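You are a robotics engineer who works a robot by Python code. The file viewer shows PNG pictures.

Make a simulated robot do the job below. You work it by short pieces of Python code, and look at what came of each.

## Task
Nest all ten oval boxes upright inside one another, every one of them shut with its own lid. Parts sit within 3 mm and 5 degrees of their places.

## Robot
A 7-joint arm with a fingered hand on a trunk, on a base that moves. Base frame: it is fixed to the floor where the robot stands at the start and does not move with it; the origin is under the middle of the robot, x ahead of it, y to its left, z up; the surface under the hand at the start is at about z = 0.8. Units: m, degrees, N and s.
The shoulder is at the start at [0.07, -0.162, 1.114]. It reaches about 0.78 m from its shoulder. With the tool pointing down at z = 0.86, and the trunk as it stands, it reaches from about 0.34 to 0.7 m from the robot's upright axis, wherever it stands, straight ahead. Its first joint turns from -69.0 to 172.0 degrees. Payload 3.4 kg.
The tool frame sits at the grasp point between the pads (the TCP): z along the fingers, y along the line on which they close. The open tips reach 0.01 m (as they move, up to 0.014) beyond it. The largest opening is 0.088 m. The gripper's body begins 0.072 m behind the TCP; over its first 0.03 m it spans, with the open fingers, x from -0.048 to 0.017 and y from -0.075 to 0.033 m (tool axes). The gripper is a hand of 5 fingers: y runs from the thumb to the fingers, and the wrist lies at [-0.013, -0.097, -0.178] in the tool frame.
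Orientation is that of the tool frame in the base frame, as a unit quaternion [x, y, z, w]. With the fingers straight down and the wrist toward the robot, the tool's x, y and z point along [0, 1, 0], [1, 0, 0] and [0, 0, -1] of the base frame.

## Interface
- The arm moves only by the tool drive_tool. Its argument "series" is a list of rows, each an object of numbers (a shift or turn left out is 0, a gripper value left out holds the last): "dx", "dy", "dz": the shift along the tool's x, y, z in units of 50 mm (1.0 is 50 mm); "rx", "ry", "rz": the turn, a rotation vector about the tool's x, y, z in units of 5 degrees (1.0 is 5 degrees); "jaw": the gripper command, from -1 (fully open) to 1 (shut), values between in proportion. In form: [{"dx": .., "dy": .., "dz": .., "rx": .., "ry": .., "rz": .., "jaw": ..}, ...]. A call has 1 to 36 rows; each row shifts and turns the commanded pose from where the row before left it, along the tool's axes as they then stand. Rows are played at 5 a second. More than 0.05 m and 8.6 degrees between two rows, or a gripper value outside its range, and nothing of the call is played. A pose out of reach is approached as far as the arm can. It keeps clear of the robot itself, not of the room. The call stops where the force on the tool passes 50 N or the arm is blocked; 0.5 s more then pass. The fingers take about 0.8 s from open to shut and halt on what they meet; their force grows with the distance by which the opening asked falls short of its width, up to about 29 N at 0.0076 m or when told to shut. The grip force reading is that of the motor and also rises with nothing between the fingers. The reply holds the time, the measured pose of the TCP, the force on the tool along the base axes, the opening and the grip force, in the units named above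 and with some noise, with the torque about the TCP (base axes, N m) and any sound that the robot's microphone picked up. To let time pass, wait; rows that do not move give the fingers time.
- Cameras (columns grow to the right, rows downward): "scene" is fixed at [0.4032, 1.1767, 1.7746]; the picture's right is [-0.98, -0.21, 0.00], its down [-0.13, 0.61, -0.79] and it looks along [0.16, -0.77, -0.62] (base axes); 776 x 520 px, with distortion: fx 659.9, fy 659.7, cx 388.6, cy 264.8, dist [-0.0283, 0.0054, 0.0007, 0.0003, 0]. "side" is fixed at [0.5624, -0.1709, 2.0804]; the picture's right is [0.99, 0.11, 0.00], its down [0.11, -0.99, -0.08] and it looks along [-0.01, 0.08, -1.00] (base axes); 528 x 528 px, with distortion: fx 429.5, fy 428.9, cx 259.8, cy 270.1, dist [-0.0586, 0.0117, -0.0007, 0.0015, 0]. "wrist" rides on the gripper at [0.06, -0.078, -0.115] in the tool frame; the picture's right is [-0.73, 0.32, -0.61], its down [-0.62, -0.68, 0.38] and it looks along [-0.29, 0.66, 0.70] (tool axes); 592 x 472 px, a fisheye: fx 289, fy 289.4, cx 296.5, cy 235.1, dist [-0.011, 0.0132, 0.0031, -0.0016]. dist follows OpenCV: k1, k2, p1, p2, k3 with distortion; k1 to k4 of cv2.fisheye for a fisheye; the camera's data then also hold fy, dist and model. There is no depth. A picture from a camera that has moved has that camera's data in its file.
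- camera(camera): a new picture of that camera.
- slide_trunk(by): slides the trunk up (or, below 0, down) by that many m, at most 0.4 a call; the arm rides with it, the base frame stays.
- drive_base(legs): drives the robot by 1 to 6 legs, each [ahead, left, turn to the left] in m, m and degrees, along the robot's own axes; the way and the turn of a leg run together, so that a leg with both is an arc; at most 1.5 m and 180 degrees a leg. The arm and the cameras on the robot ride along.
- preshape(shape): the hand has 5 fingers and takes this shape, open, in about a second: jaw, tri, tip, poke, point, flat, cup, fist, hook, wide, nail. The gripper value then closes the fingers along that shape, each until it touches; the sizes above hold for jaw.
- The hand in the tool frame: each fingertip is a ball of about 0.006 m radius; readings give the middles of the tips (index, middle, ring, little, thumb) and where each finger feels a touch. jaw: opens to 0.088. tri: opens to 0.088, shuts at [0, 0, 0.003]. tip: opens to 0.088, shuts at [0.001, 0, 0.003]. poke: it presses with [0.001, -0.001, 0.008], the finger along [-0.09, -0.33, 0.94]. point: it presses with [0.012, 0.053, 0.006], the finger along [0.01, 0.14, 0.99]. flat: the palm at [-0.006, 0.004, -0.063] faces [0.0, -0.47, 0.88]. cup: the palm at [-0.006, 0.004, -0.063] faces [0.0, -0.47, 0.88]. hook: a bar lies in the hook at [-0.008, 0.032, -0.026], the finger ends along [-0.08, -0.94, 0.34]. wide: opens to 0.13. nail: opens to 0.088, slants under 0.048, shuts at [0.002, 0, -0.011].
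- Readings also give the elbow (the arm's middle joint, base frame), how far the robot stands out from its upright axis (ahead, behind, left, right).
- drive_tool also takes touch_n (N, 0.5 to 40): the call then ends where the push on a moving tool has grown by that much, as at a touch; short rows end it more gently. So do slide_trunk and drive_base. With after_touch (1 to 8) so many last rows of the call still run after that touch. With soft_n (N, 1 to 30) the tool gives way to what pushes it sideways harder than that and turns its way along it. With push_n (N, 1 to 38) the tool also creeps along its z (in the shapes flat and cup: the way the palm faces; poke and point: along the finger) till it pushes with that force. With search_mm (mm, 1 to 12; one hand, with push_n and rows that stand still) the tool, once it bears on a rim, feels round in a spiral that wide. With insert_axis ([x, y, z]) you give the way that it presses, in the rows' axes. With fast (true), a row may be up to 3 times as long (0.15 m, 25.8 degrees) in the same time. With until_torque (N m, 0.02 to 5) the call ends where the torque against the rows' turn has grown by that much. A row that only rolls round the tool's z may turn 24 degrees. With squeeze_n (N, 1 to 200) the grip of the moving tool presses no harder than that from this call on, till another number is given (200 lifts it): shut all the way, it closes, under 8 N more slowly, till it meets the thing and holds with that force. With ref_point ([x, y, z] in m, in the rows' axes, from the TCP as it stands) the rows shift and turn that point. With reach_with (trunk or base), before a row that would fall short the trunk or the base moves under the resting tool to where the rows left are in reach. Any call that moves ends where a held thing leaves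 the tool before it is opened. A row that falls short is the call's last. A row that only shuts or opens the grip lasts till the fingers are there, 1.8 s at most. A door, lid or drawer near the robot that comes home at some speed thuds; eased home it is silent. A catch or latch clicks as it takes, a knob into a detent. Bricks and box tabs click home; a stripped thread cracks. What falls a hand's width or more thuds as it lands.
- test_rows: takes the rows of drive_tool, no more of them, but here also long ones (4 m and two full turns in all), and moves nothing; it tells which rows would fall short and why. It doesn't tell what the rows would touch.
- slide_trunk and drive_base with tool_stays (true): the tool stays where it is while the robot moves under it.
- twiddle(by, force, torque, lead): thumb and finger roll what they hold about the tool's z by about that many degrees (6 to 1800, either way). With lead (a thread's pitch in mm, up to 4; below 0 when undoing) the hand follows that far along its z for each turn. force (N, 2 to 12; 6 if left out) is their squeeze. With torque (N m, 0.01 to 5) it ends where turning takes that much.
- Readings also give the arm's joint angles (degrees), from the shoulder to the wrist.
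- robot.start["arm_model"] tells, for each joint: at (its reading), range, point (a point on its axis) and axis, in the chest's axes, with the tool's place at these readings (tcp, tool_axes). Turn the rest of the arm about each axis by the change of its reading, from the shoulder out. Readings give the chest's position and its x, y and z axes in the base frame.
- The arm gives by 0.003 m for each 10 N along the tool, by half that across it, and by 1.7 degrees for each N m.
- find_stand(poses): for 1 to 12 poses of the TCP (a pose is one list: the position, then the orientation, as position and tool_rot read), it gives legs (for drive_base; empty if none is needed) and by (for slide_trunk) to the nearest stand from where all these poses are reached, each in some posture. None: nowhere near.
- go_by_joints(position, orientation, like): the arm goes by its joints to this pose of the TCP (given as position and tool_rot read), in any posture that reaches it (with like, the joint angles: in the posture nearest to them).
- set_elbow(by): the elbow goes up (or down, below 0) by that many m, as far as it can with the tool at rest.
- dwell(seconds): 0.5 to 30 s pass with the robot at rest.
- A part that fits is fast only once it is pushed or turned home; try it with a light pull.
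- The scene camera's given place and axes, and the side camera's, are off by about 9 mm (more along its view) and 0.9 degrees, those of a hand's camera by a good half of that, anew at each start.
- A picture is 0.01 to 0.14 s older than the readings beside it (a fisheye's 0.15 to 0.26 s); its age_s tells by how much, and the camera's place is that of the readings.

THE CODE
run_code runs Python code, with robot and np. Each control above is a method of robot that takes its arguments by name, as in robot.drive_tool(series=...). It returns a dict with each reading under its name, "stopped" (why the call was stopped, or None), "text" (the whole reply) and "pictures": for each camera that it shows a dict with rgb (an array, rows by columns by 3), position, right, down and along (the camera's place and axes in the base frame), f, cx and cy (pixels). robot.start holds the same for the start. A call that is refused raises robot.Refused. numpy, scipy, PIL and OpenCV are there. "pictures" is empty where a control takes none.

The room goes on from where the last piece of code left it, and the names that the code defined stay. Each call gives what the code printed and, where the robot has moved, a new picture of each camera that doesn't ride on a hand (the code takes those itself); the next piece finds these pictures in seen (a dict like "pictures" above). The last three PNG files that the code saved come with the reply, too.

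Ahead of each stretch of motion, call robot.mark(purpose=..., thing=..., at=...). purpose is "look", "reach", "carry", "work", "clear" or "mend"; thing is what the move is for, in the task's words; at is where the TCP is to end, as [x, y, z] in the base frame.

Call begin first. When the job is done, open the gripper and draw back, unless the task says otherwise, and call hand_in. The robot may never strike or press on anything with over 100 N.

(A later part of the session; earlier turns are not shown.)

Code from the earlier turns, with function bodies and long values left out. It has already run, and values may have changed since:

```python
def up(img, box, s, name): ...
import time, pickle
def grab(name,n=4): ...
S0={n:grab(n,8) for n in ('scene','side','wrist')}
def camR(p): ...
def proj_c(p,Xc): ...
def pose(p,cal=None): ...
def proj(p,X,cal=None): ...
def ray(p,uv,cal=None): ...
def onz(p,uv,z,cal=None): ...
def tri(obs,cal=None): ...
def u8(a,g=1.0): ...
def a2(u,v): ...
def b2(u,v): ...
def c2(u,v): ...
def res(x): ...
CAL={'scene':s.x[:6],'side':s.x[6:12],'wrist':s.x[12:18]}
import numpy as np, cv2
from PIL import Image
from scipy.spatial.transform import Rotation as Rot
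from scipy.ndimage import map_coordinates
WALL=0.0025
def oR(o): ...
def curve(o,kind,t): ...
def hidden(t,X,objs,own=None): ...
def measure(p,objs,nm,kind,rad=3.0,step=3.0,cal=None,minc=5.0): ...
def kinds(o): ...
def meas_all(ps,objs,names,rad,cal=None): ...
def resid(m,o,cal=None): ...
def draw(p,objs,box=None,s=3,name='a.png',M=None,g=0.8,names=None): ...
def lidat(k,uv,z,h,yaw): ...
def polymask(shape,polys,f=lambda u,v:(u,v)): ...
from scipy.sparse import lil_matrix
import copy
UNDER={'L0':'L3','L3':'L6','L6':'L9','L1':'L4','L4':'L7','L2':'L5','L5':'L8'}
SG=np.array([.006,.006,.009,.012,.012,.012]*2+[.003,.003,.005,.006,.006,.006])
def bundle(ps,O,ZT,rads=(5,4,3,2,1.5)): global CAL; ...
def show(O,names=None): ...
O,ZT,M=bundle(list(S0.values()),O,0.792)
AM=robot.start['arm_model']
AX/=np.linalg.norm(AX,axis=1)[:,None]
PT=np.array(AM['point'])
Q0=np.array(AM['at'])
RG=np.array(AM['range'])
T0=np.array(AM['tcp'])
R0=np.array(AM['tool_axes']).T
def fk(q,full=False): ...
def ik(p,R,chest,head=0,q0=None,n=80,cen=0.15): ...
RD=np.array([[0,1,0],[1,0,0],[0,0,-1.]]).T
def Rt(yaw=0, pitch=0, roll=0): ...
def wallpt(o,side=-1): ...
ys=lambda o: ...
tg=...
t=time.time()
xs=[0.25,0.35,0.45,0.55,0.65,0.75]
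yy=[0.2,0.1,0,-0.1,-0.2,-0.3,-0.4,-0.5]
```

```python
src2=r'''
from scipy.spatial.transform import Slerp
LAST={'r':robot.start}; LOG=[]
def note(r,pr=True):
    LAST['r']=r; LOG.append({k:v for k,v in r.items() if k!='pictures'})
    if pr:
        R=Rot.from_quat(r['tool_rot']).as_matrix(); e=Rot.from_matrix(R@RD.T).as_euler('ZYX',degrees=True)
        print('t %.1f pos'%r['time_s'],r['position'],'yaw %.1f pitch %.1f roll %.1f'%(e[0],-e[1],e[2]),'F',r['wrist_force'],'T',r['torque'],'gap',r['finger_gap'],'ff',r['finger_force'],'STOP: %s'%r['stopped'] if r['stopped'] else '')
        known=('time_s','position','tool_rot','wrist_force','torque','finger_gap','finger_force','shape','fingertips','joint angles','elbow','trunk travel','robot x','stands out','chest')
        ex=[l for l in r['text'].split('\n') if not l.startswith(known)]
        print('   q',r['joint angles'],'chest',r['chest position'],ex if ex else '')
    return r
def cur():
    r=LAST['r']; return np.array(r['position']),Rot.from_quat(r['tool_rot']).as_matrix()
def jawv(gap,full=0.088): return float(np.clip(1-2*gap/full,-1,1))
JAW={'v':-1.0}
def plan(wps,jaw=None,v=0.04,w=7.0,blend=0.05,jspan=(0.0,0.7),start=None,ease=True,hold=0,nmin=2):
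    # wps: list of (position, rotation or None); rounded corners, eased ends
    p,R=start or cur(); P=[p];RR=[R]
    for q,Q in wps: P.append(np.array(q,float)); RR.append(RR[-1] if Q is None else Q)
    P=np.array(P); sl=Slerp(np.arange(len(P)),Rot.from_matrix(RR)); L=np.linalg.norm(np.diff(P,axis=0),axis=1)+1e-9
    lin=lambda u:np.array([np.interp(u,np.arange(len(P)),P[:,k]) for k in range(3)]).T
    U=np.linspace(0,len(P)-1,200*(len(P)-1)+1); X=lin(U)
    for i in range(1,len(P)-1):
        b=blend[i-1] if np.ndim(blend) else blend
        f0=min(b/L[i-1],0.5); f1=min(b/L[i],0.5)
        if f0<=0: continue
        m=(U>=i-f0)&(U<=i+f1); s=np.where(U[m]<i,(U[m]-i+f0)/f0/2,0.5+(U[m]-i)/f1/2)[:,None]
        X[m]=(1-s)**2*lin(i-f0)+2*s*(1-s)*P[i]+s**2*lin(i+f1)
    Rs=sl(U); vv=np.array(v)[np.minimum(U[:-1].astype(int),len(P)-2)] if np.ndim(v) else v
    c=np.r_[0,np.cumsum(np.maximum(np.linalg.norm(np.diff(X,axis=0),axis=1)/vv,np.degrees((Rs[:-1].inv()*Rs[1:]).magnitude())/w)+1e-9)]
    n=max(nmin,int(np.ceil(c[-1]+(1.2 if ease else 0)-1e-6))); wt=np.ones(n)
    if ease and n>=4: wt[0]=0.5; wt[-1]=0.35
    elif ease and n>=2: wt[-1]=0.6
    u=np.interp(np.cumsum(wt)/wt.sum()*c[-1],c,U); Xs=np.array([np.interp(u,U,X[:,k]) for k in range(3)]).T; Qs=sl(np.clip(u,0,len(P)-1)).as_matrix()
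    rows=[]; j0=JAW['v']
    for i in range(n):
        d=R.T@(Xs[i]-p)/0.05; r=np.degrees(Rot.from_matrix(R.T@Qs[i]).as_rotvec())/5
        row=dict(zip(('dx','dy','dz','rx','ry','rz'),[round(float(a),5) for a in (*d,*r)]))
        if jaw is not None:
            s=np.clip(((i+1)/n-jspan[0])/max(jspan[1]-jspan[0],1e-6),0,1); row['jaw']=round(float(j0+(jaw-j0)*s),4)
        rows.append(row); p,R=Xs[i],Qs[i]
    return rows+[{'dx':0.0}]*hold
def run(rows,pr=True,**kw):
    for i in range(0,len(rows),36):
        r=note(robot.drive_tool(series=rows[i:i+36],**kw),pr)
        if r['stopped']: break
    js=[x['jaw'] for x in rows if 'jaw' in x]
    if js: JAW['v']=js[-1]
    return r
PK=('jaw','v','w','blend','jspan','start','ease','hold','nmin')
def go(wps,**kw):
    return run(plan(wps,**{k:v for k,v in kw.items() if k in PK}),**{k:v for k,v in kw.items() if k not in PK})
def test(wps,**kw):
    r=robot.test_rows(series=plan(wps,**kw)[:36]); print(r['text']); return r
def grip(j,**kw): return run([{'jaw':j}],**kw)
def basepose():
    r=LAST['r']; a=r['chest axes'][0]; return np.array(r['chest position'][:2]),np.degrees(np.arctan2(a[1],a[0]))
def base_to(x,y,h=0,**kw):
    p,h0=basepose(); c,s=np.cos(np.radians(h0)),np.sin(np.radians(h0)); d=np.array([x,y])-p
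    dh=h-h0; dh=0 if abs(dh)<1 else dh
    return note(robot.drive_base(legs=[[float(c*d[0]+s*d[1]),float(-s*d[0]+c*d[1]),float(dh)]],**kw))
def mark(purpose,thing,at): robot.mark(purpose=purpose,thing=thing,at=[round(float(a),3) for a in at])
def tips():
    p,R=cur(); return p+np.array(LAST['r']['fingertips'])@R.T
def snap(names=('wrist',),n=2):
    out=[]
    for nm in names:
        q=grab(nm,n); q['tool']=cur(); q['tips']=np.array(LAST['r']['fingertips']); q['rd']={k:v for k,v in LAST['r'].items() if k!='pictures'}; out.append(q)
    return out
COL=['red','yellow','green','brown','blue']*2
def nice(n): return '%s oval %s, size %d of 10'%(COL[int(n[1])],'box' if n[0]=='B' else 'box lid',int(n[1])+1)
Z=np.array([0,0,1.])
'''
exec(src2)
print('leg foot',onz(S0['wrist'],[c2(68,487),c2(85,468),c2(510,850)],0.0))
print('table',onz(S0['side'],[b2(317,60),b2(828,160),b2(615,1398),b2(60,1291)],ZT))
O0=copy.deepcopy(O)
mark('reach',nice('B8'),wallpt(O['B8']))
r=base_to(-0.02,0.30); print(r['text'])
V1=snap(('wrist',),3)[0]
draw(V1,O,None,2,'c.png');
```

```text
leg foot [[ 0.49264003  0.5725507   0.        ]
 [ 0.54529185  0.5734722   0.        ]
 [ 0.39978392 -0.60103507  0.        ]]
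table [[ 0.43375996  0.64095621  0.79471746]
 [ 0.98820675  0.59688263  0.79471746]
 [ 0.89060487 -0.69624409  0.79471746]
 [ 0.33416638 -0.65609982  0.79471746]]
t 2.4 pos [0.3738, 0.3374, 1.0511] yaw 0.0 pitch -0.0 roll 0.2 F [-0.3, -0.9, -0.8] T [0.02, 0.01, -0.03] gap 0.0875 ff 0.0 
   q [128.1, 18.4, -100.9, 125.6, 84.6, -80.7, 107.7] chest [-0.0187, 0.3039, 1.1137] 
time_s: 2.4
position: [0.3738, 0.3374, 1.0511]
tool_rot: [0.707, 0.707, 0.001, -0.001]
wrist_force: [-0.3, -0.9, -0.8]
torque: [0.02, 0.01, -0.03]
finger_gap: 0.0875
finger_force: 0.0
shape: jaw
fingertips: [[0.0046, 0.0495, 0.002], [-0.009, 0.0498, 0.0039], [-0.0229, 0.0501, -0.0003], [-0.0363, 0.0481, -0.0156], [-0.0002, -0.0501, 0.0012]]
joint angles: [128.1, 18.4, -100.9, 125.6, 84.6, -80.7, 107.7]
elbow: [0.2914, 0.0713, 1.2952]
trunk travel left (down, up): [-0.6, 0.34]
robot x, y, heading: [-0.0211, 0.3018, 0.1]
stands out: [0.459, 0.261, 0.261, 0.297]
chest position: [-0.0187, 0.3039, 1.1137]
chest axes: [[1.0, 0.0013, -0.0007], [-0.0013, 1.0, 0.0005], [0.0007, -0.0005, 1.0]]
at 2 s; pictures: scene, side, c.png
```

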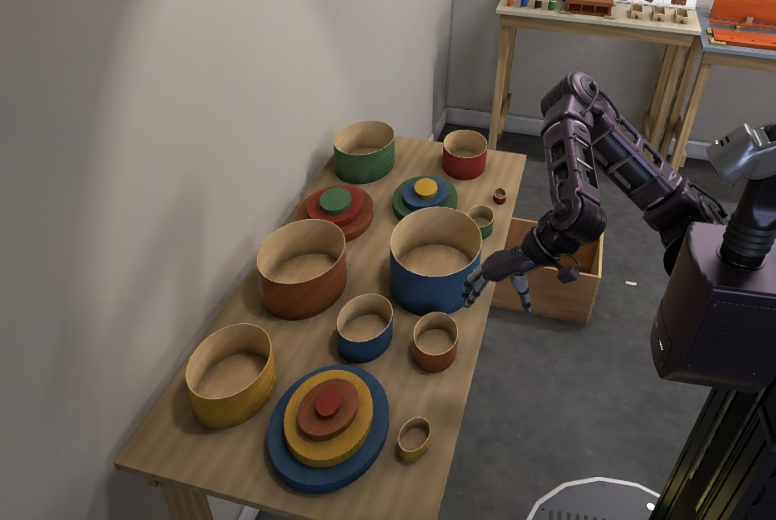

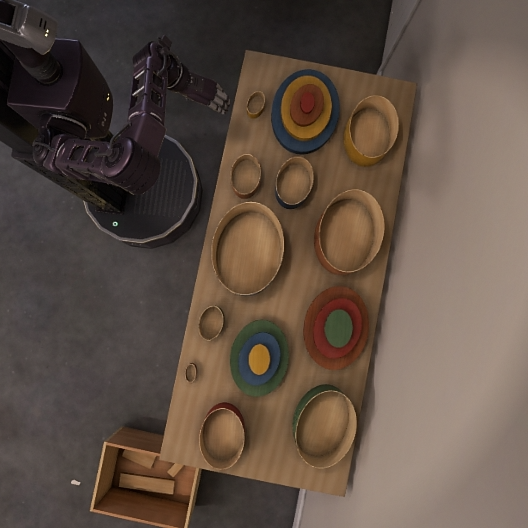

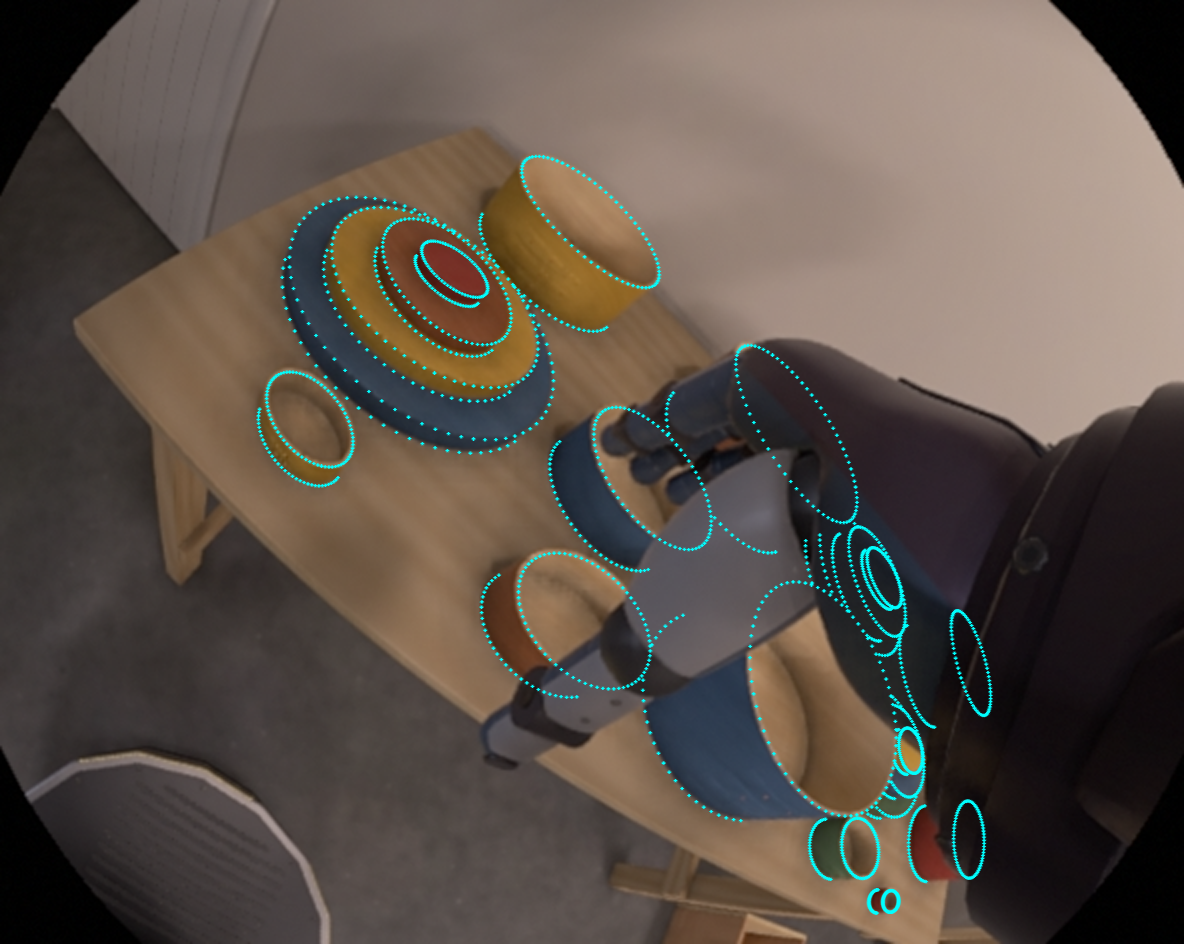

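```python
V1['mask']=S0['wrist']['mask']
F1=snap(('scene','side'),4)
draw(F1[0],{},(440,190,620,330),7,'a.png')
RB8=Rt(ys(O['B8']),15); g8=wallpt(O['B8'])
wp=[(g8+[-0.03,0.02,0.11],RB8),(g8+0.045*Z,RB8)]
test(wp,jaw=jawv(0.026))
mark('reach',nice('B8'),g8-0.018*Z)
go(wp,jaw=jawv(0.026),blend=0.08)
print(LAST['r']['fingertips'], g8+0.045*Z)
V2,F2=snap(('wrist','scene'),3)
draw(V2,O,None,2,'c.png'); draw(F2,{},(290,130,470,270),7,'b.png');
```

```text
every row is in reach
fingertips at the last pose, as now bent (base frame): [[0.765, 0.087, 0.955], [0.764, 0.073, 0.954], [0.762, 0.059, 0.957], [0.754, 0.047, 0.972], [0.669, 0.095, 0.93]]
t 6.2 pos [0.7181, 0.0877, 0.9447] yaw -7.7 pitch 14.7 roll 0.1 F [0.7, 0.1, 0.7] T [-0.04, -0.01, 0.01] gap 0.026 ff 0.1 
   q [101.6, 27.5, -122.7, 56.8, 69.7, -34.5, 59.1] chest [-0.0203, 0.3016, 1.1136] ["joints allow a turn about the tool's z of: [50.0, -10.0]"]
[[0.0044, 0.019, 0.0031], [-0.0087, 0.0187, 0.0043], [-0.0221, 0.019, 0.0], [-0.0355, 0.0217, -0.0101], [0.0, -0.0198, 0.002]] [0.71763586 0.08762538 0.94301853]
at 6 s; pictures: scene, side, a.png, c.png, b.png
```

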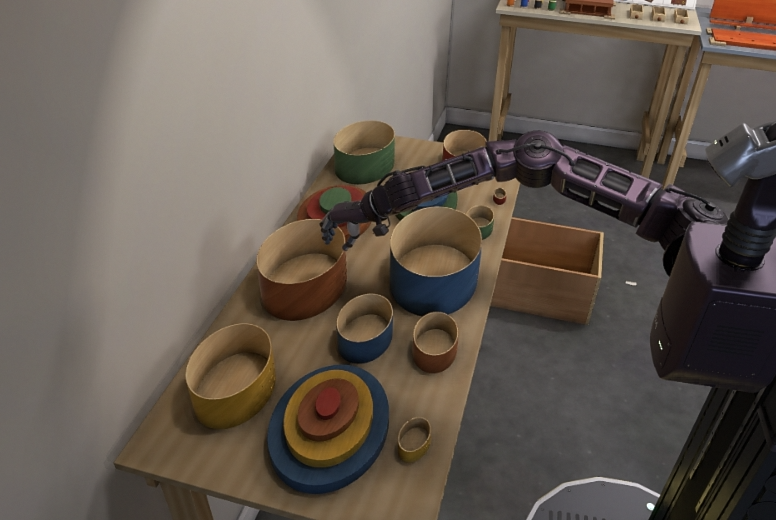

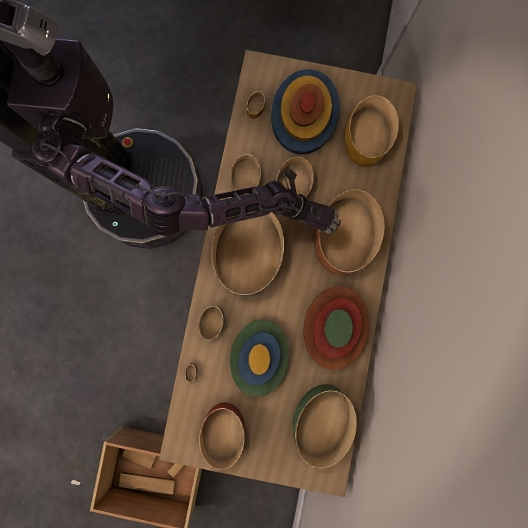

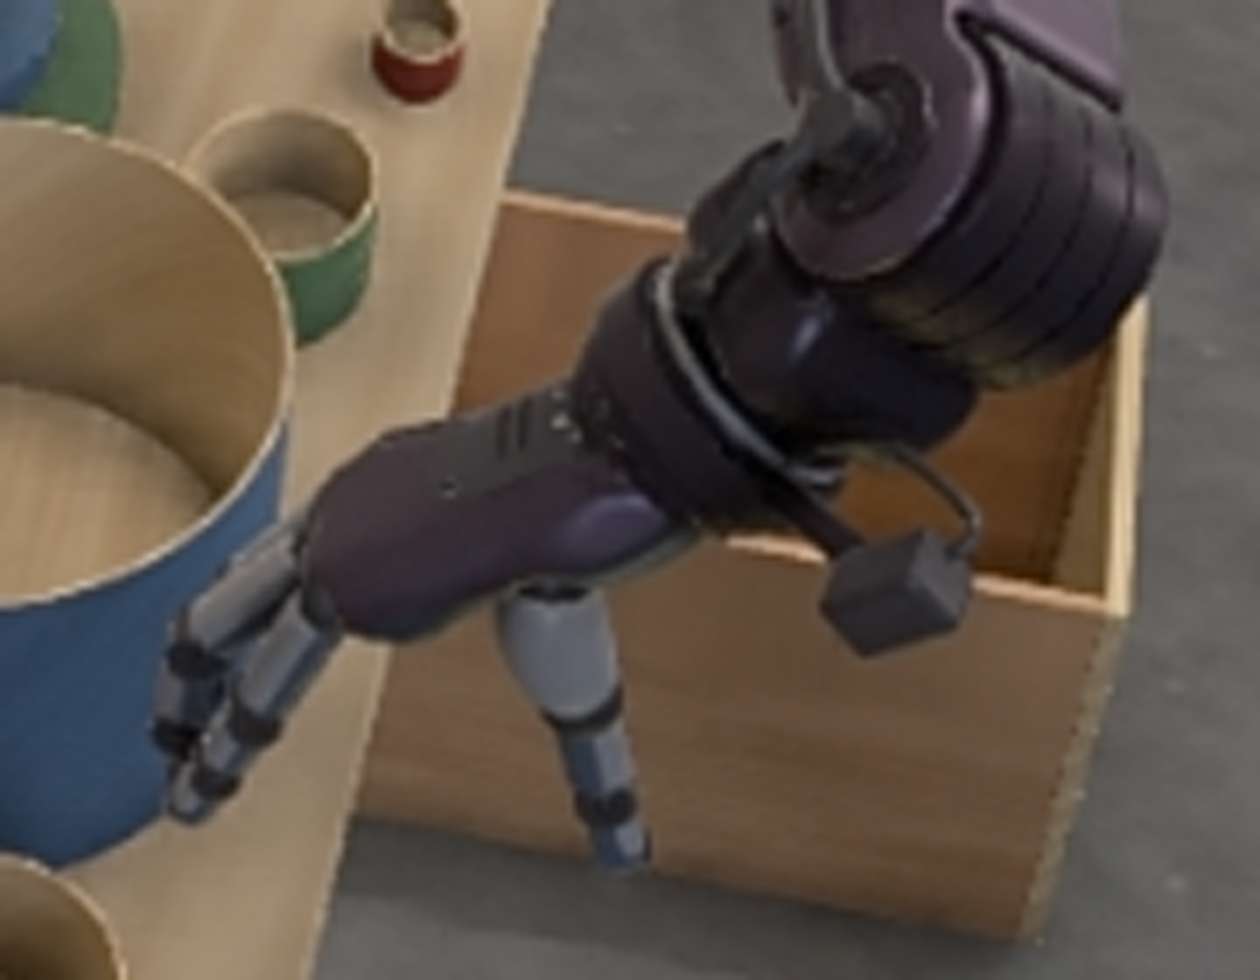

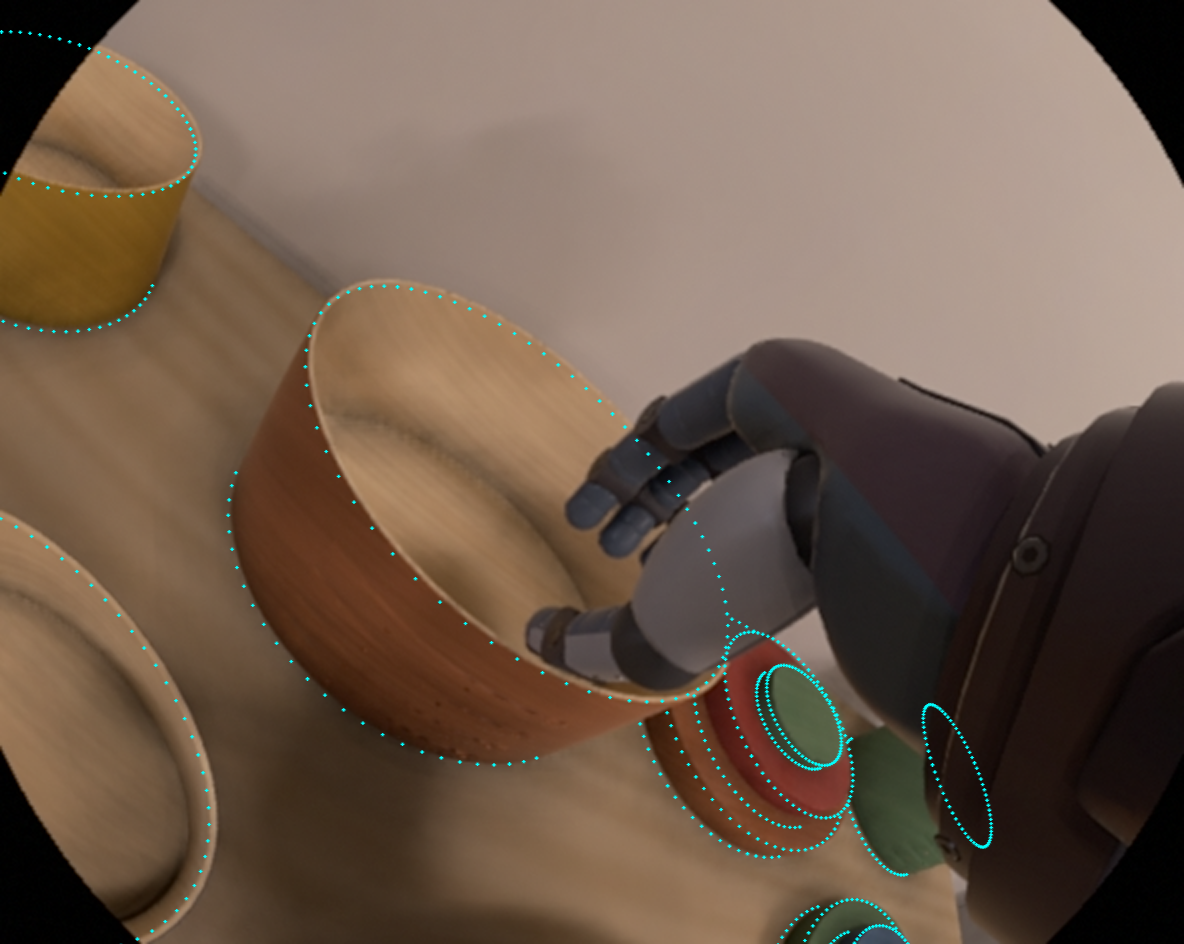

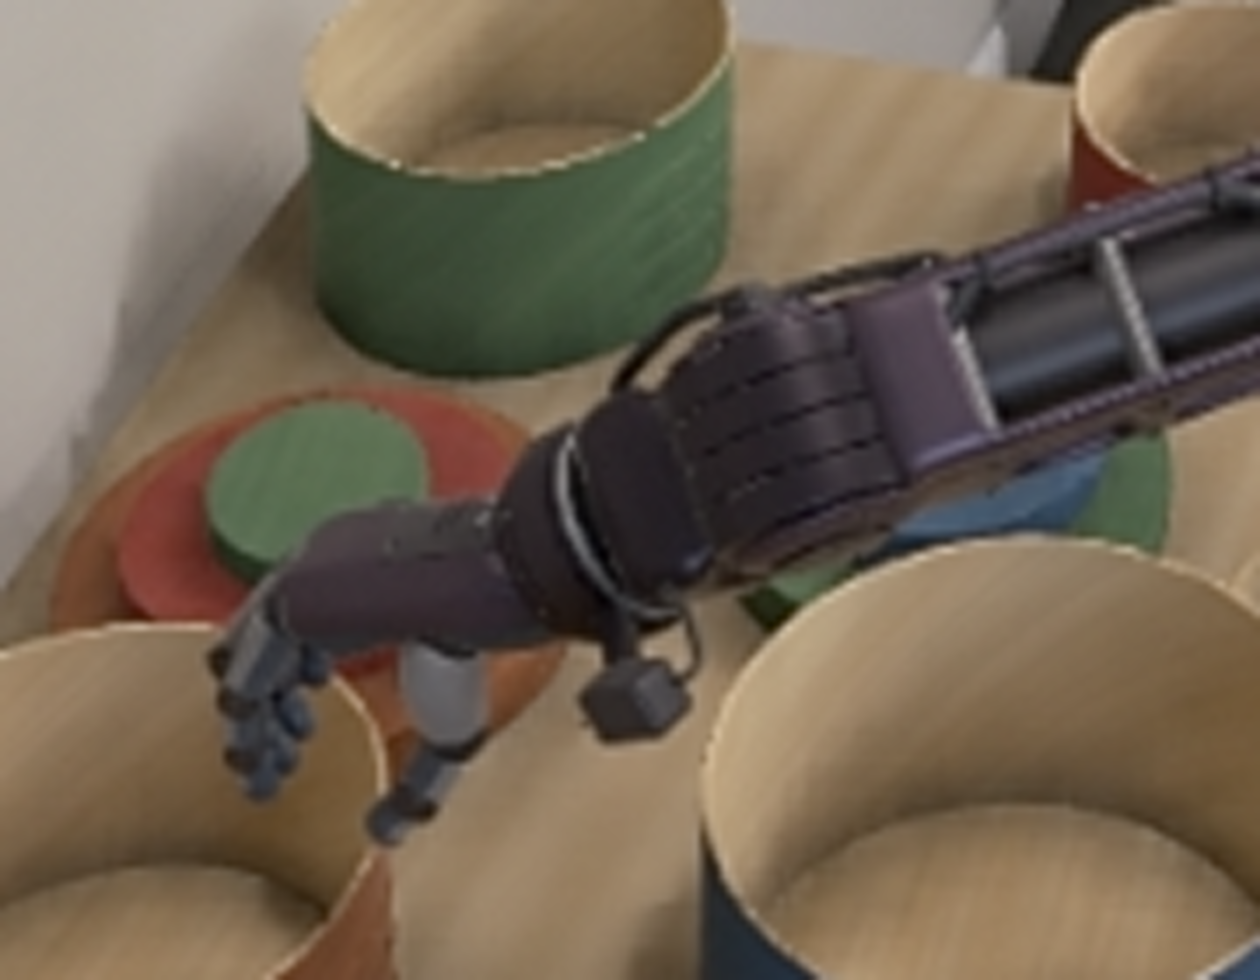

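```python
src3=r'''
from scipy.optimize._numdiff import approx_derivative, group_columns
from scipy.sparse import lil_matrix
def pose(p,cal=None):
    cal=CAL if cal is None else cal; c=cal[p['name']]
    if '_R' not in p: p['_R']=camR(p)
    d=cal.get(id(p),p.get('d'))
    if d is not None: c=c+d
    R=p['_R']; return p['position']+R@c[:3], R@cv2.Rodrigues(np.array(c[3:],float))[0]
def handmask(p):
    m=polymask((472,592),[[(720,345),(760,325),(1184,370),(1184,944),(955,944),(915,750),(830,670),(805,625),(680,705),(620,660),(615,600),(655,515),(700,460)]],c2).astype(np.uint8)
    P,R=p['tool']; T=p['tips']
    for i,t in enumerate(T):
        if i<4: mid=np.array([t[0],0.45*t[1]+0.026,-0.030]); base=np.array([t[0]*1.1+0.003,0.02,-0.065]); pts=[t,(t+mid)/2+[0,0.002,0],mid,base]
        else: pts=[t,np.array([-0.003,0.55*t[1]-0.018,-0.03]),np.array([-0.005,-0.035,-0.055])]
        uv=proj(p,P+np.array(pts)@R.T)
        for a,b in zip(uv[:-1],uv[1:]): cv2.line(m,tuple(int(x) for x in a),tuple(int(x) for x in b),1,40 if i<4 else 44)
    p['mask']=m>0; return p
def gn(f,x,J,N,scale,its=5):
    J=J.tocsr(); gr=group_columns(J)
    for it in range(its):
        r0=f(x); A=approx_derivative(f,x,method='2-point',abs_step=1e-6,f0=r0,sparsity=(J,gr)).toarray()
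        w=1/(1+(r0/scale)**2); w[N:]=1; H=A.T@(A*w[:,None])+1e-3*np.eye(len(x))
        x=x-np.linalg.solve(H,A.T@(w*r0))
    return x,np.sqrt(np.diag(np.linalg.inv(H)))
def dims(n,D):
    k=int(n[1])
    if n[0]=='B': return dict(a=D[0]+k*D[1],b=D[2]+k*D[3],h=D[4]+k*D[5])
    return dict(a=D[0]+k*D[1]+D[6],b=D[2]+k*D[3]+D[6],h=D[7]+k*D[8])
'''
exec(src3)
DIM=np.array([0.0279,0.0115,0.0168,0.00925,0.0195,0.0105,0.0042,0.0125,0.0014])
def bundle2(ps,O,ZT,DIM,rads=(4,2.5,1.5),tipobs=()):
    global CAL
    nm=list(O); W=[p for p in ps if p['name']=='wrist']; n0=28; nv=n0+3*len(nm)
    def unpack(x):
        cal={'scene':x[:6],'side':x[6:12],'wrist':x[12:18]}; Q={}
        for j,p in enumerate(W): cal[id(p)]=x[nv+6*j:nv+6*j+6]
        for i,n in enumerate(nm):
            Q[n]=dict(O[n]); Q[n].update(zip(('x','y','yaw'),x[n0+3*i:n0+3*i+3])); Q[n].update(dims(n,x[19:28]))
        def top(n): return Q[n]['h']+(top(UNDER[n]) if n in UNDER else x[18])
        for n in nm: Q[n]['z']=top(n)
        return cal,Q
    x=np.r_[CAL['scene'],CAL['side'],CAL['wrist'],ZT,DIM,[O[n][k] for n in nm for k in ('x','y','yaw')],np.ravel([p.get('d',np.zeros(6)) for p in W])]
    sv=np.tile([.0007]*3+[.002]*3,len(W))
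    for rad in rads:
        cal,Q=unpack(x); M=meas_all(ps,Q,nm,rad,cal)
        def f(x):
            cal,Q=unpack(x); c0={k:cal[k] for k in ('scene','side','wrist')}
            tp=[(proj(dict(p,d=None),X,c0)-uv)/sg for p,X,uv,sg in tipobs]
            return np.concatenate([resid(m,Q[m[1]],cal)/0.5 for m in M]+[x[:18]/SG,x[nv:]/sv]+tp)
        N=sum(len(m[3]) for m in M); J=lil_matrix((len(f(x)),len(x)),dtype=int); r=0
        for m in M:
            k=len(m[3]); ci=('scene','side','wrist').index(m[0]['name']); i=nm.index(m[1])
            J[r:r+k,6*ci:6*ci+6]=1; J[r:r+k,18:28]=1; J[r:r+k,n0+3*i:n0+3*i+3]=1
            if ci==2: j=[id(p) for p in W].index(id(m[0])); J[r:r+k,nv+6*j:nv+6*j+6]=1
            r+=k
        for i in range(18): J[N+i,i]=1
        for i in range(6*len(W)): J[N+18+i,nv+i]=1
        if tipobs: J[N+18+6*len(W):,:18]=1
        x,sd=gn(f,x,J,N,rad/2.5,4); print(rad,N,np.median(np.abs(f(x)[:N]))*.5)
    cal,Q=unpack(x); CAL={k:cal[k] for k in ('scene','side','wrist')}
    for p in W: p['d']=cal[id(p)]; print('view',np.round(p['d']*1000,1))
    print('cal',np.round(x[:18].reshape(3,6)*1000,1),'sd',np.round(sd[:19]*1000,1),'ZT',x[18],'DIM',np.round(x[19:28]*1000,2), f(x)[N+18+6*len(W):].round(1))
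    return Q,x[18],x[19:28],M
handmask(V2)
for n in O: O[n].update(dims(n,DIM))
F1[0]['mask']=polymask((520,776),[[(455,315),(460,255),(540,200),(620,200),(600,320)]])
t=time.time()
O,ZT,DIM,M=bundle2([F1[0],F1[1],S0['wrist'],V1,V2],O,ZT,DIM,rads=(5,3,1.5)); print(time.time()-t); show(O)
def drawtips(im,p,box,s):
    P,R=p['tool']; t0,_=pose(p)
    for t in p['tips']:
        X=P+R@t; q=(proj(dict(p,d=None) if p['name']=='wrist' else p,X)-box[:2]+.5)*s-.5
        cv2.circle(im,(int(q[0]*8),int(q[1]*8)),int(8*s*p['f']*0.006/np.linalg.norm(X-t0)),(255,255,0),1,cv2.LINE_AA,3)
    return im
def look(p,O,box=None,s=2,name='c.png',M=None,names=None):
    H,W=p['rgb'].shape[:2]; box=box or (0,0,W,H)
    im=draw(p,O,box,s,None,M,names=names)
    if 'tool' in p: drawtips(im,p,np.array(box),s)
    if name: Image.fromarray(im).save(name)
    return im
look(V2,O,(200,170,380,360),6,'c.png',M); look(V1,{},(220,180,400,400),5,'b.png'); look(F1[0],{},(450,240,560,330),10,'a.png');
```

```text
5 4112 0.11868215248521093
3 4138 0.1068079905033246
1.5 4146 0.10133062727579427
view [-0.8 -0.3 -0.2  0.7  1.2  0.4]
view [ 1.5  0.2 -0.8 -0.3 -1.1  1.5]
view [-0.9  0.4  0.9 -0.   0.9 -1.6]
cal [[  3.5  -5.5   4.   -7.2  17.   -3.1]
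 [ -1.   -8.4 -12.   -1.    6.3  -4.9]
 [ -4.    4.9  -4.5   3.6   8.9   2.4]] sd [2.9 2.5 3.6 0.5 1.5 1.2 2.7 2.9 2.6 0.9 1.6 1.9 2.3 2.5 2.8 1.6 1.4 1.6
 3.2] ZT 0.7961636834280099 DIM [27.92 11.5  16.9   9.25 19.01 10.56  4.08 12.75  1.38] []
20.848058462142944
B0 x 0.3875 y -0.3843 z 0.8152 yaw 91.8  len 55.8 wid 33.8 h 19.0 tilt 0.0 0.0
B1 x 0.4842 y 0.4548 z 0.8257 yaw 75.0  len 78.8 wid 52.3 h 29.6 tilt 0.0 0.0
B2 x 0.4315 y -0.2304 z 0.8363 yaw 82.6  len 101.8 wid 70.8 h 40.1 tilt 0.0 0.0
B3 x 0.4809 y 0.2192 z 0.8468 yaw 89.0  len 124.8 wid 89.3 h 50.7 tilt 0.0 0.0
B4 x 0.6276 y 0.2139 z 0.8574 yaw 80.4  len 147.8 wid 107.8 h 61.2 tilt 0.0 0.0
B5 x 0.5038 y -0.5462 z 0.8680 yaw 92.7  len 170.8 wid 126.3 h 71.8 tilt 0.0 0.0
B6 x 0.8416 y 0.3989 z 0.8785 yaw 85.6  len 193.8 wid 144.8 h 82.3 tilt 0.0 0.0
B7 x 0.7871 y -0.4815 z 0.8891 yaw 78.3  len 216.8 wid 163.3 h 92.9 tilt 0.0 0.0
B8 x 0.8006 y 0.0765 z 0.8996 yaw 81.8  len 239.8 wid 181.8 h 103.5 tilt 0.0 0.0
B9 x 0.5155 y -0.0085 z 0.9102 yaw 87.7  len 262.8 wid 200.3 h 114.0 tilt 0.0 0.0
L0 x 0.6391 y 0.4521 z 0.8721 yaw 90.9  len 64.0 wid 42.0 h 12.8 tilt 0.0 0.0
L1 x 0.5834 y -0.3155 z 0.8510 yaw 94.1  len 87.0 wid 60.5 h 14.1 tilt 0.0 0.0
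L2 x 0.8005 y -0.2022 z 0.8552 yaw 92.9  len 110.0 wid 78.9 h 15.5 tilt 0.0 0.0
L3 x 0.6397 y 0.4522 z 0.8593 yaw 75.7  len 133.0 wid 97.4 h 16.9 tilt 0.0 0.0
L4 x 0.5836 y -0.3163 z 0.8369 yaw 78.4  len 156.0 wid 115.9 h 18.3 tilt 0.0 0.0
L5 x 0.7999 y -0.2027 z 0.8397 yaw 75.8  len 179.0 wid 134.4 h 19.7 tilt 0.0 0.0
L6 x 0.6396 y 0.4521 z 0.8424 yaw 90.1  len 202.0 wid 152.9 h 21.1 tilt 0.0 0.0
L7 x 0.5839 y -0.3161 z 0.8186 yaw 87.4  len 225.0 wid 171.4 h 22.4 tilt 0.0 0.0
L8 x 0.8005 y -0.2021 z 0.8200 yaw 85.6  len 248.0 wid 189.9 h 23.8 tilt 0.0 0.0
L9 x 0.6394 y 0.4524 z 0.8214 yaw 84.9  len 271.0 wid 208.4 h 25.2 tilt 0.0 0.0
at 6 s; pictures: c.png, b.png, a.png
```

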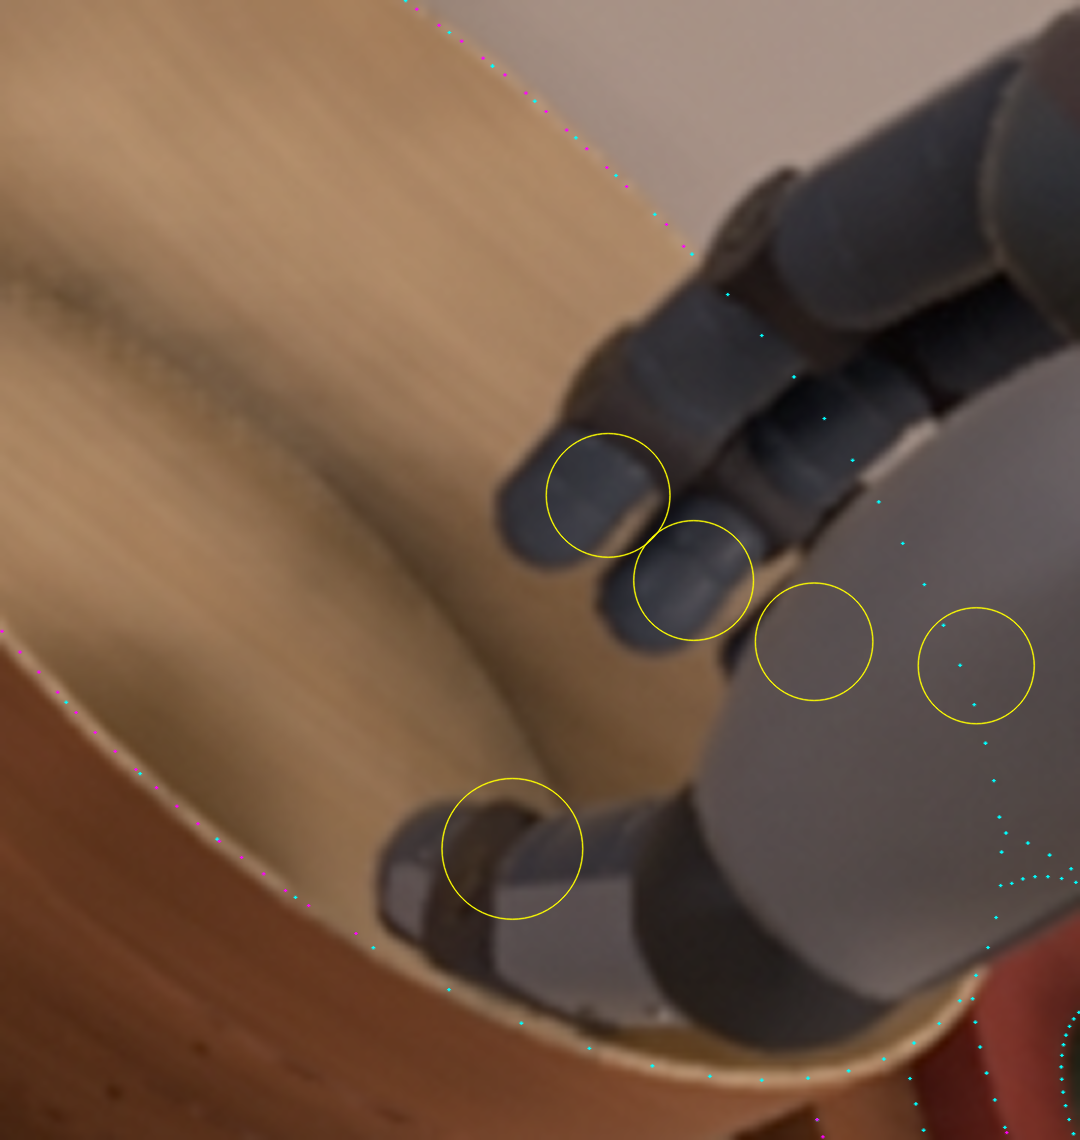

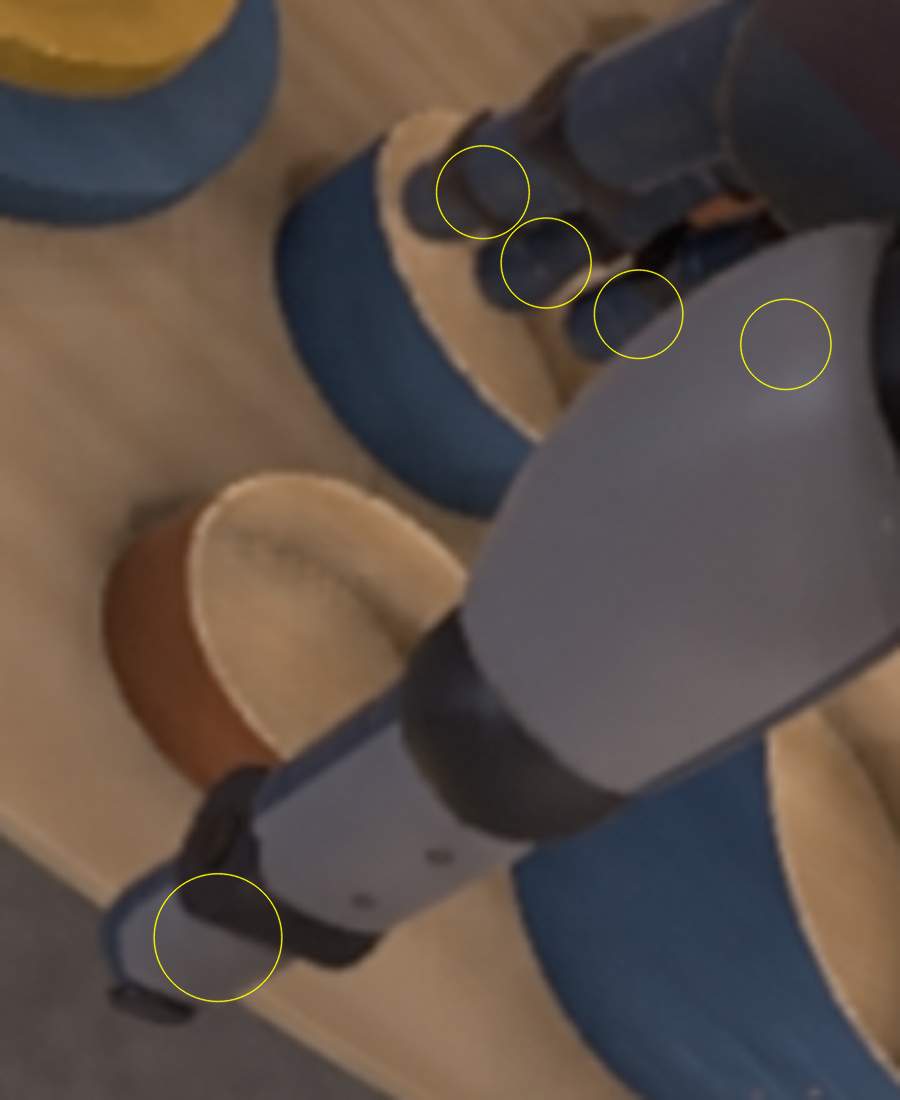

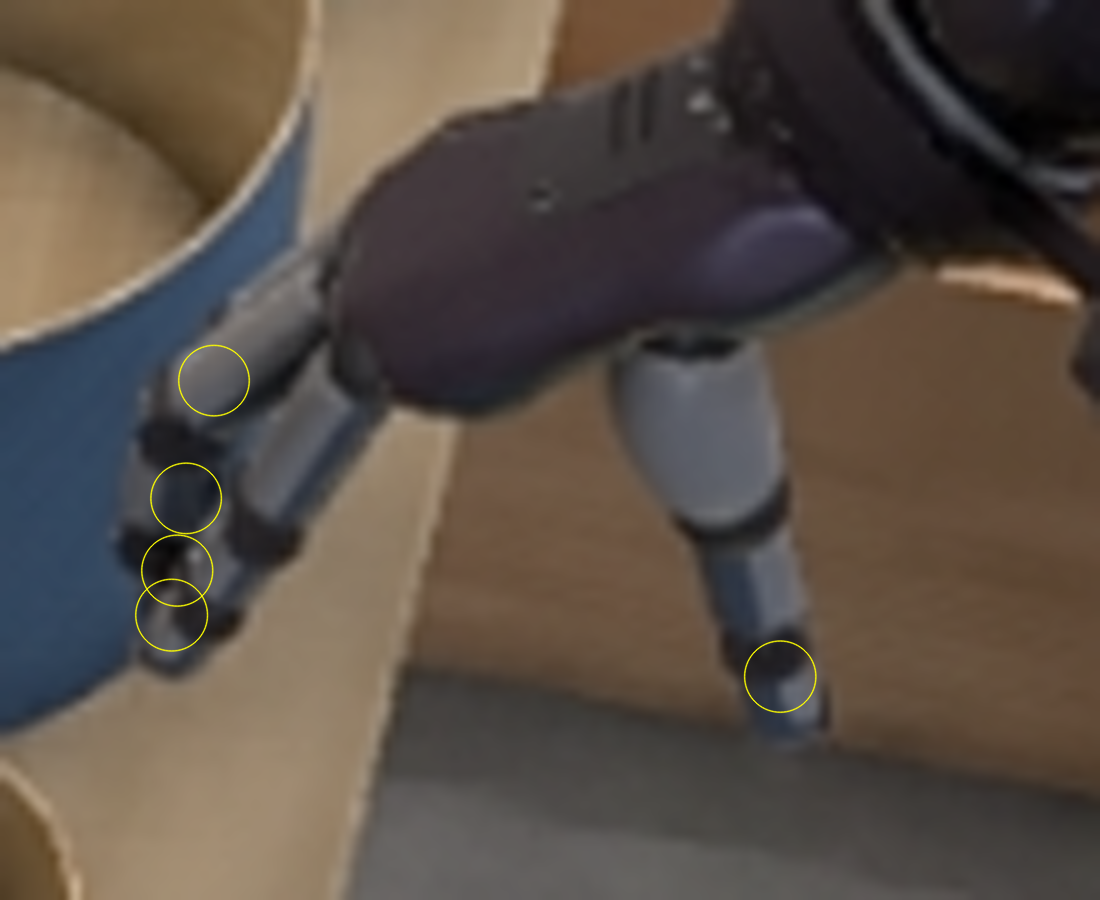

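```python
def tob(p,i,uv,box,s,sg):
    P,R=p['tool']; return (p,P+R@p['tips'][i],(np.array(uv)+.5)/s-.5+box,sg)
TIP=[tob(V2,0,(555,512),(200,170),6,0.8),tob(V2,1,(655,598),(200,170),6,0.8),tob(V2,4,(447,872),(200,170),6,1.2),
     tob(V1,0,(445,197),(220,180),5,0.8),tob(V1,1,(520,268),(220,180),5,0.8),tob(V1,2,(608,319),(220,180),5,1.0),tob(V1,4,(165,945),(220,180),5,1.2),
     tob(F1[0],0,(172,642),(450,240),10,0.7),tob(F1[0],4,(793,712),(450,240),10,0.7),tob(F2,0,(260,778),(290,130),7,0.7),tob(F2,4,(388,822),(290,130),7,0.7)]
O,ZT,DIM,M=bundle2([F1[0],F1[1],S0['wrist'],V1,V2],O,ZT,DIM,rads=(2.5,1.5),tipobs=TIP); show(O,['B8','B9','B7','L9'])
look(V2,O,(200,170,380,360),6,'c.png',M); look(F2,{},(300,200,380,270),12,'a.png');
# rim profile: wall thickness
p=V2;o=O['B8']; t0,_=pose(p)
for ang in (60,75,90):
    X,N=curve(o,'top',np.radians(np.linspace(ang-3,ang+3,15))); ds=np.arange(-0.006,0.003,0.00025)
    pr=[np.mean(map_coordinates(p['rgb'][...,1],proj(p,X+N*d)[:,::-1].T,order=1)) for d in ds]
    print(ang,np.round(X[7],3),np.round(pr).astype(int))
```

```text
2.5 4147 0.1052391829919338
1.5 4144 0.10196271291433441
view [-0.7 -0.3 -0.5  0.7  1.4  0.4]
view [ 1.9  0.6 -0.9 -0.5 -0.7  1.5]
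view [-1.2  0.2  0.9 -0.   0.9 -1.5]
cal [[  2.8 -10.1   7.8  -7.2  16.6  -3.3]
 [  0.7  -6.2 -12.5  -1.1   6.5  -5.3]
 [  0.6   3.9  -3.5   3.9   8.6   2.1]] sd [1.7 0.7 2.1 0.4 1.3 1.1 2.  1.4 1.9 0.9 1.5 1.6 0.3 0.4 0.8 1.5 1.3 1.5
 0.8] ZT 0.7998022846140497 DIM [27.87 11.47 16.85  9.23 18.95 10.53  4.07 12.72  1.38] [ 1.3 -1.  -1.4 -1.1  1.5 -1.2  0.7  0.8 -1.9  0.8 -0.3  0.7  0.2  1.
  1.3  0.3 -0.2 -0.8  0.4  0.1 -0.7 -0.6]
B8 x 0.8020 y 0.0738 z 0.9030 yaw 81.8  len 239.2 wid 181.3 h 103.2 tilt 0.0 0.0
B9 x 0.5177 y -0.0110 z 0.9135 yaw 87.8  len 262.2 wid 199.8 h 113.7 tilt 0.0 0.0
B7 x 0.7889 y -0.4828 z 0.8925 yaw 78.4  len 216.3 wid 162.9 h 92.7 tilt 0.0 0.0
L9 x 0.6411 y 0.4488 z 0.8249 yaw 84.9  len 270.3 wid 207.9 h 25.1 tilt 0.0 0.0
60 [0.733 0.144 0.903] [116 115 115 115 114 114 114 113 113 113 113 113 114 114 116 117 118 119
 118 115 109 101  91  79  67  56  47  40  36  33  32  32  32  33  33  33]
75 [0.72  0.117 0.903] [ 66  65  65  65  64  64  63  63  63  63  63  65  67  72  79  86  94 101
 103 102 100  94  86  76  66  57  50  45  42  40  40  40  39  39  39  38]
90 [0.712 0.087 0.903] [77 76 76 75 75 74 74 73 73 73 73 73 75 77 79 81 83 85 85 84 81 76 70 63
 57 51 46 42 40 38 38 38 38 38 38 38]
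at 6 s; pictures: c.png, a.png
```

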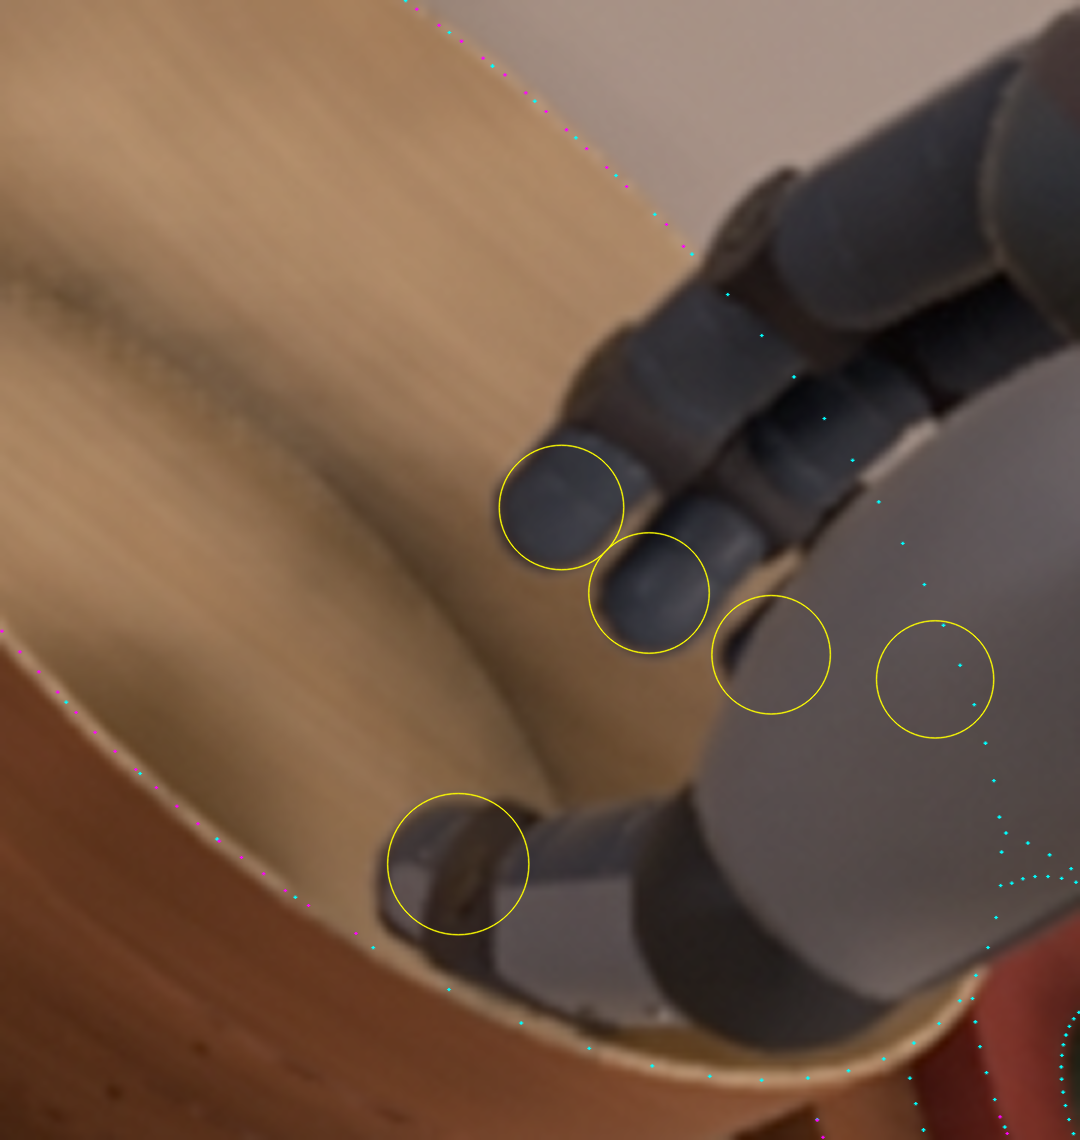

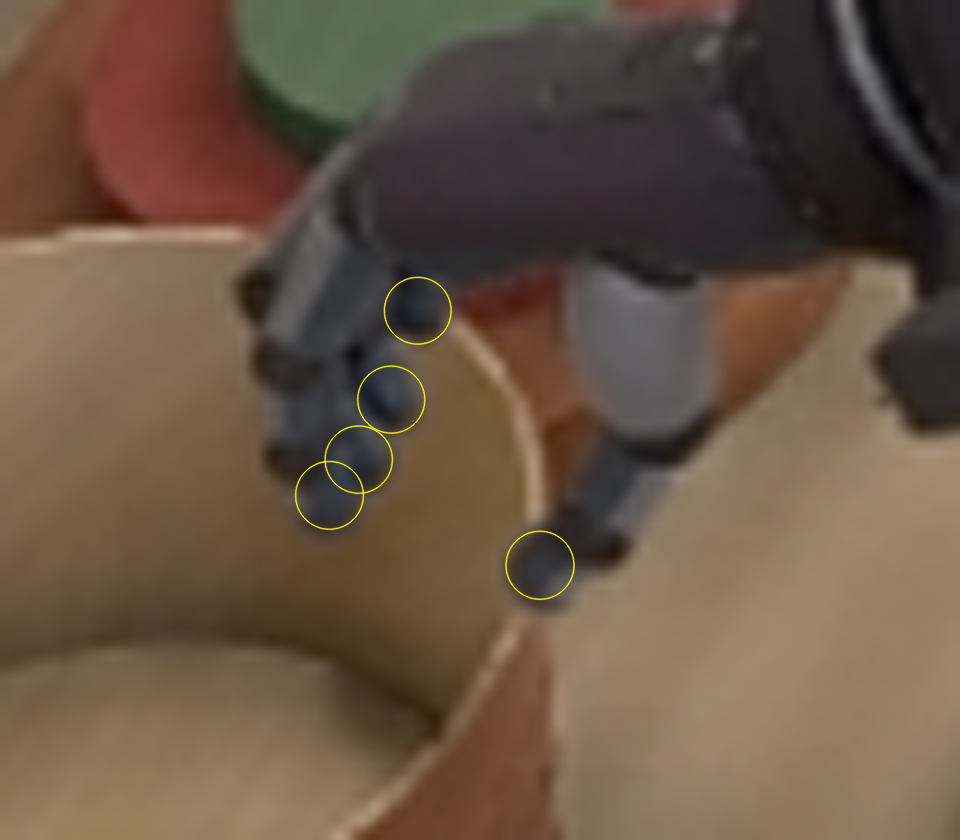

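```python
g8=wallpt(O['B8']); RB8=Rt(ys(O['B8']),19)
tgt=g8-0.012*Z
mark('reach',nice('B8'),tgt)
go([(g8+0.015*Z,RB8),(tgt,RB8)],v=0.02,blend=0.01)
F_before=LAST['r']['wrist_force']
r=grip(1.0); print(r['fingertips'])
V3=snap()[0]; handmask(V3)
mark('carry',nice('B8'),tgt+0.04*Z)
p,R=cur(); r=go([(p+0.04*Z,R)],v=0.015,hold=3); print(r['fingertips'])
V4,F4,G4=snap(('wrist','scene','side'),2); handmask(V4)
look(V3,O,None,2,'b.png',names=['B8']); look(V4,O,None,2,'c.png',names=['B8']); look(F4,O,(240,170,420,330),6,'a.png',names=['B8']);
```

```text
t 7.5 pos [0.7137, 0.0872, 0.8911] yaw -8.5 pitch 19.1 roll -0.1 F [-0.1, 0.2, 0.5] T [-0.02, -0.04, 0.03] gap 0.026 ff 0.1 
   q [93.5, 29.4, -119.2, 60.6, 45.3, -33.4, 78.8] chest [-0.0193, 0.3012, 1.116] ["joints allow a turn about the tool's z of: [60.0, -20.0]"]
t 9.4 pos [0.7126, 0.0853, 0.8915] yaw -8.5 pitch 19.0 roll 0.0 F [-0.7, 0.4, 0.5] T [0.07, 0.1, -0.03] gap 0.0002 ff 28.2 
   q [93.7, 29.6, -119.3, 60.6, 45.9, -33.3, 78.2] chest [-0.019, 0.3011, 1.116] ['mean force: [0.27, 0.06, -0.12]', 'touch: [[0.0061, 0.0019, 0.0018], [-0.0098, -0.0017, 0.001], [-0.0228, -0.002, -0.0013], -, [0.0022, -0.0037, 0.0016]]', "joints allow a turn about the tool's z of: [60.0, -20.0]"]
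[[0.0054, 0.005, 0.0037], [-0.0099, 0.0013, 0.0018], [-0.0232, 0.0005, 0.0004], [-0.035, 0.0077, -0.0108], [0.0035, -0.0056, 0.0011]]
t 11.2 pos [0.7119, 0.0874, 0.9309] yaw -8.5 pitch 19.0 roll 0.0 F [-0.6, -0.4, -1.3] T [0.06, 0.12, -0.02] gap 0.0002 ff 28.8 
   q [99.0, 30.6, -120.1, 63.5, 51.7, -35.7, 74.0] chest [-0.0189, 0.3011, 1.1158] ['mean force: [-0.05, 0.01, -1.73]', 'touch: [[0.006, 0.0022, 0.0028], [-0.0087, -0.0004, 0.0014], [-0.0224, -0.0031, -0.0018], [-0.036, 0.0001, -0.012], [0.0014, -0.0032, 0.0024]]', "joints allow a turn about the tool's z of: [60.0, -20.0]"]
[[0.0057, 0.0048, 0.0043], [-0.0099, 0.0013, 0.0018], [-0.0232, 0.0005, 0.0004], [-0.0361, 0.0047, -0.0101], [0.0017, -0.0057, 0.0015]]
at 11 s; pictures: scene, side, b.png, c.png, a.png
```

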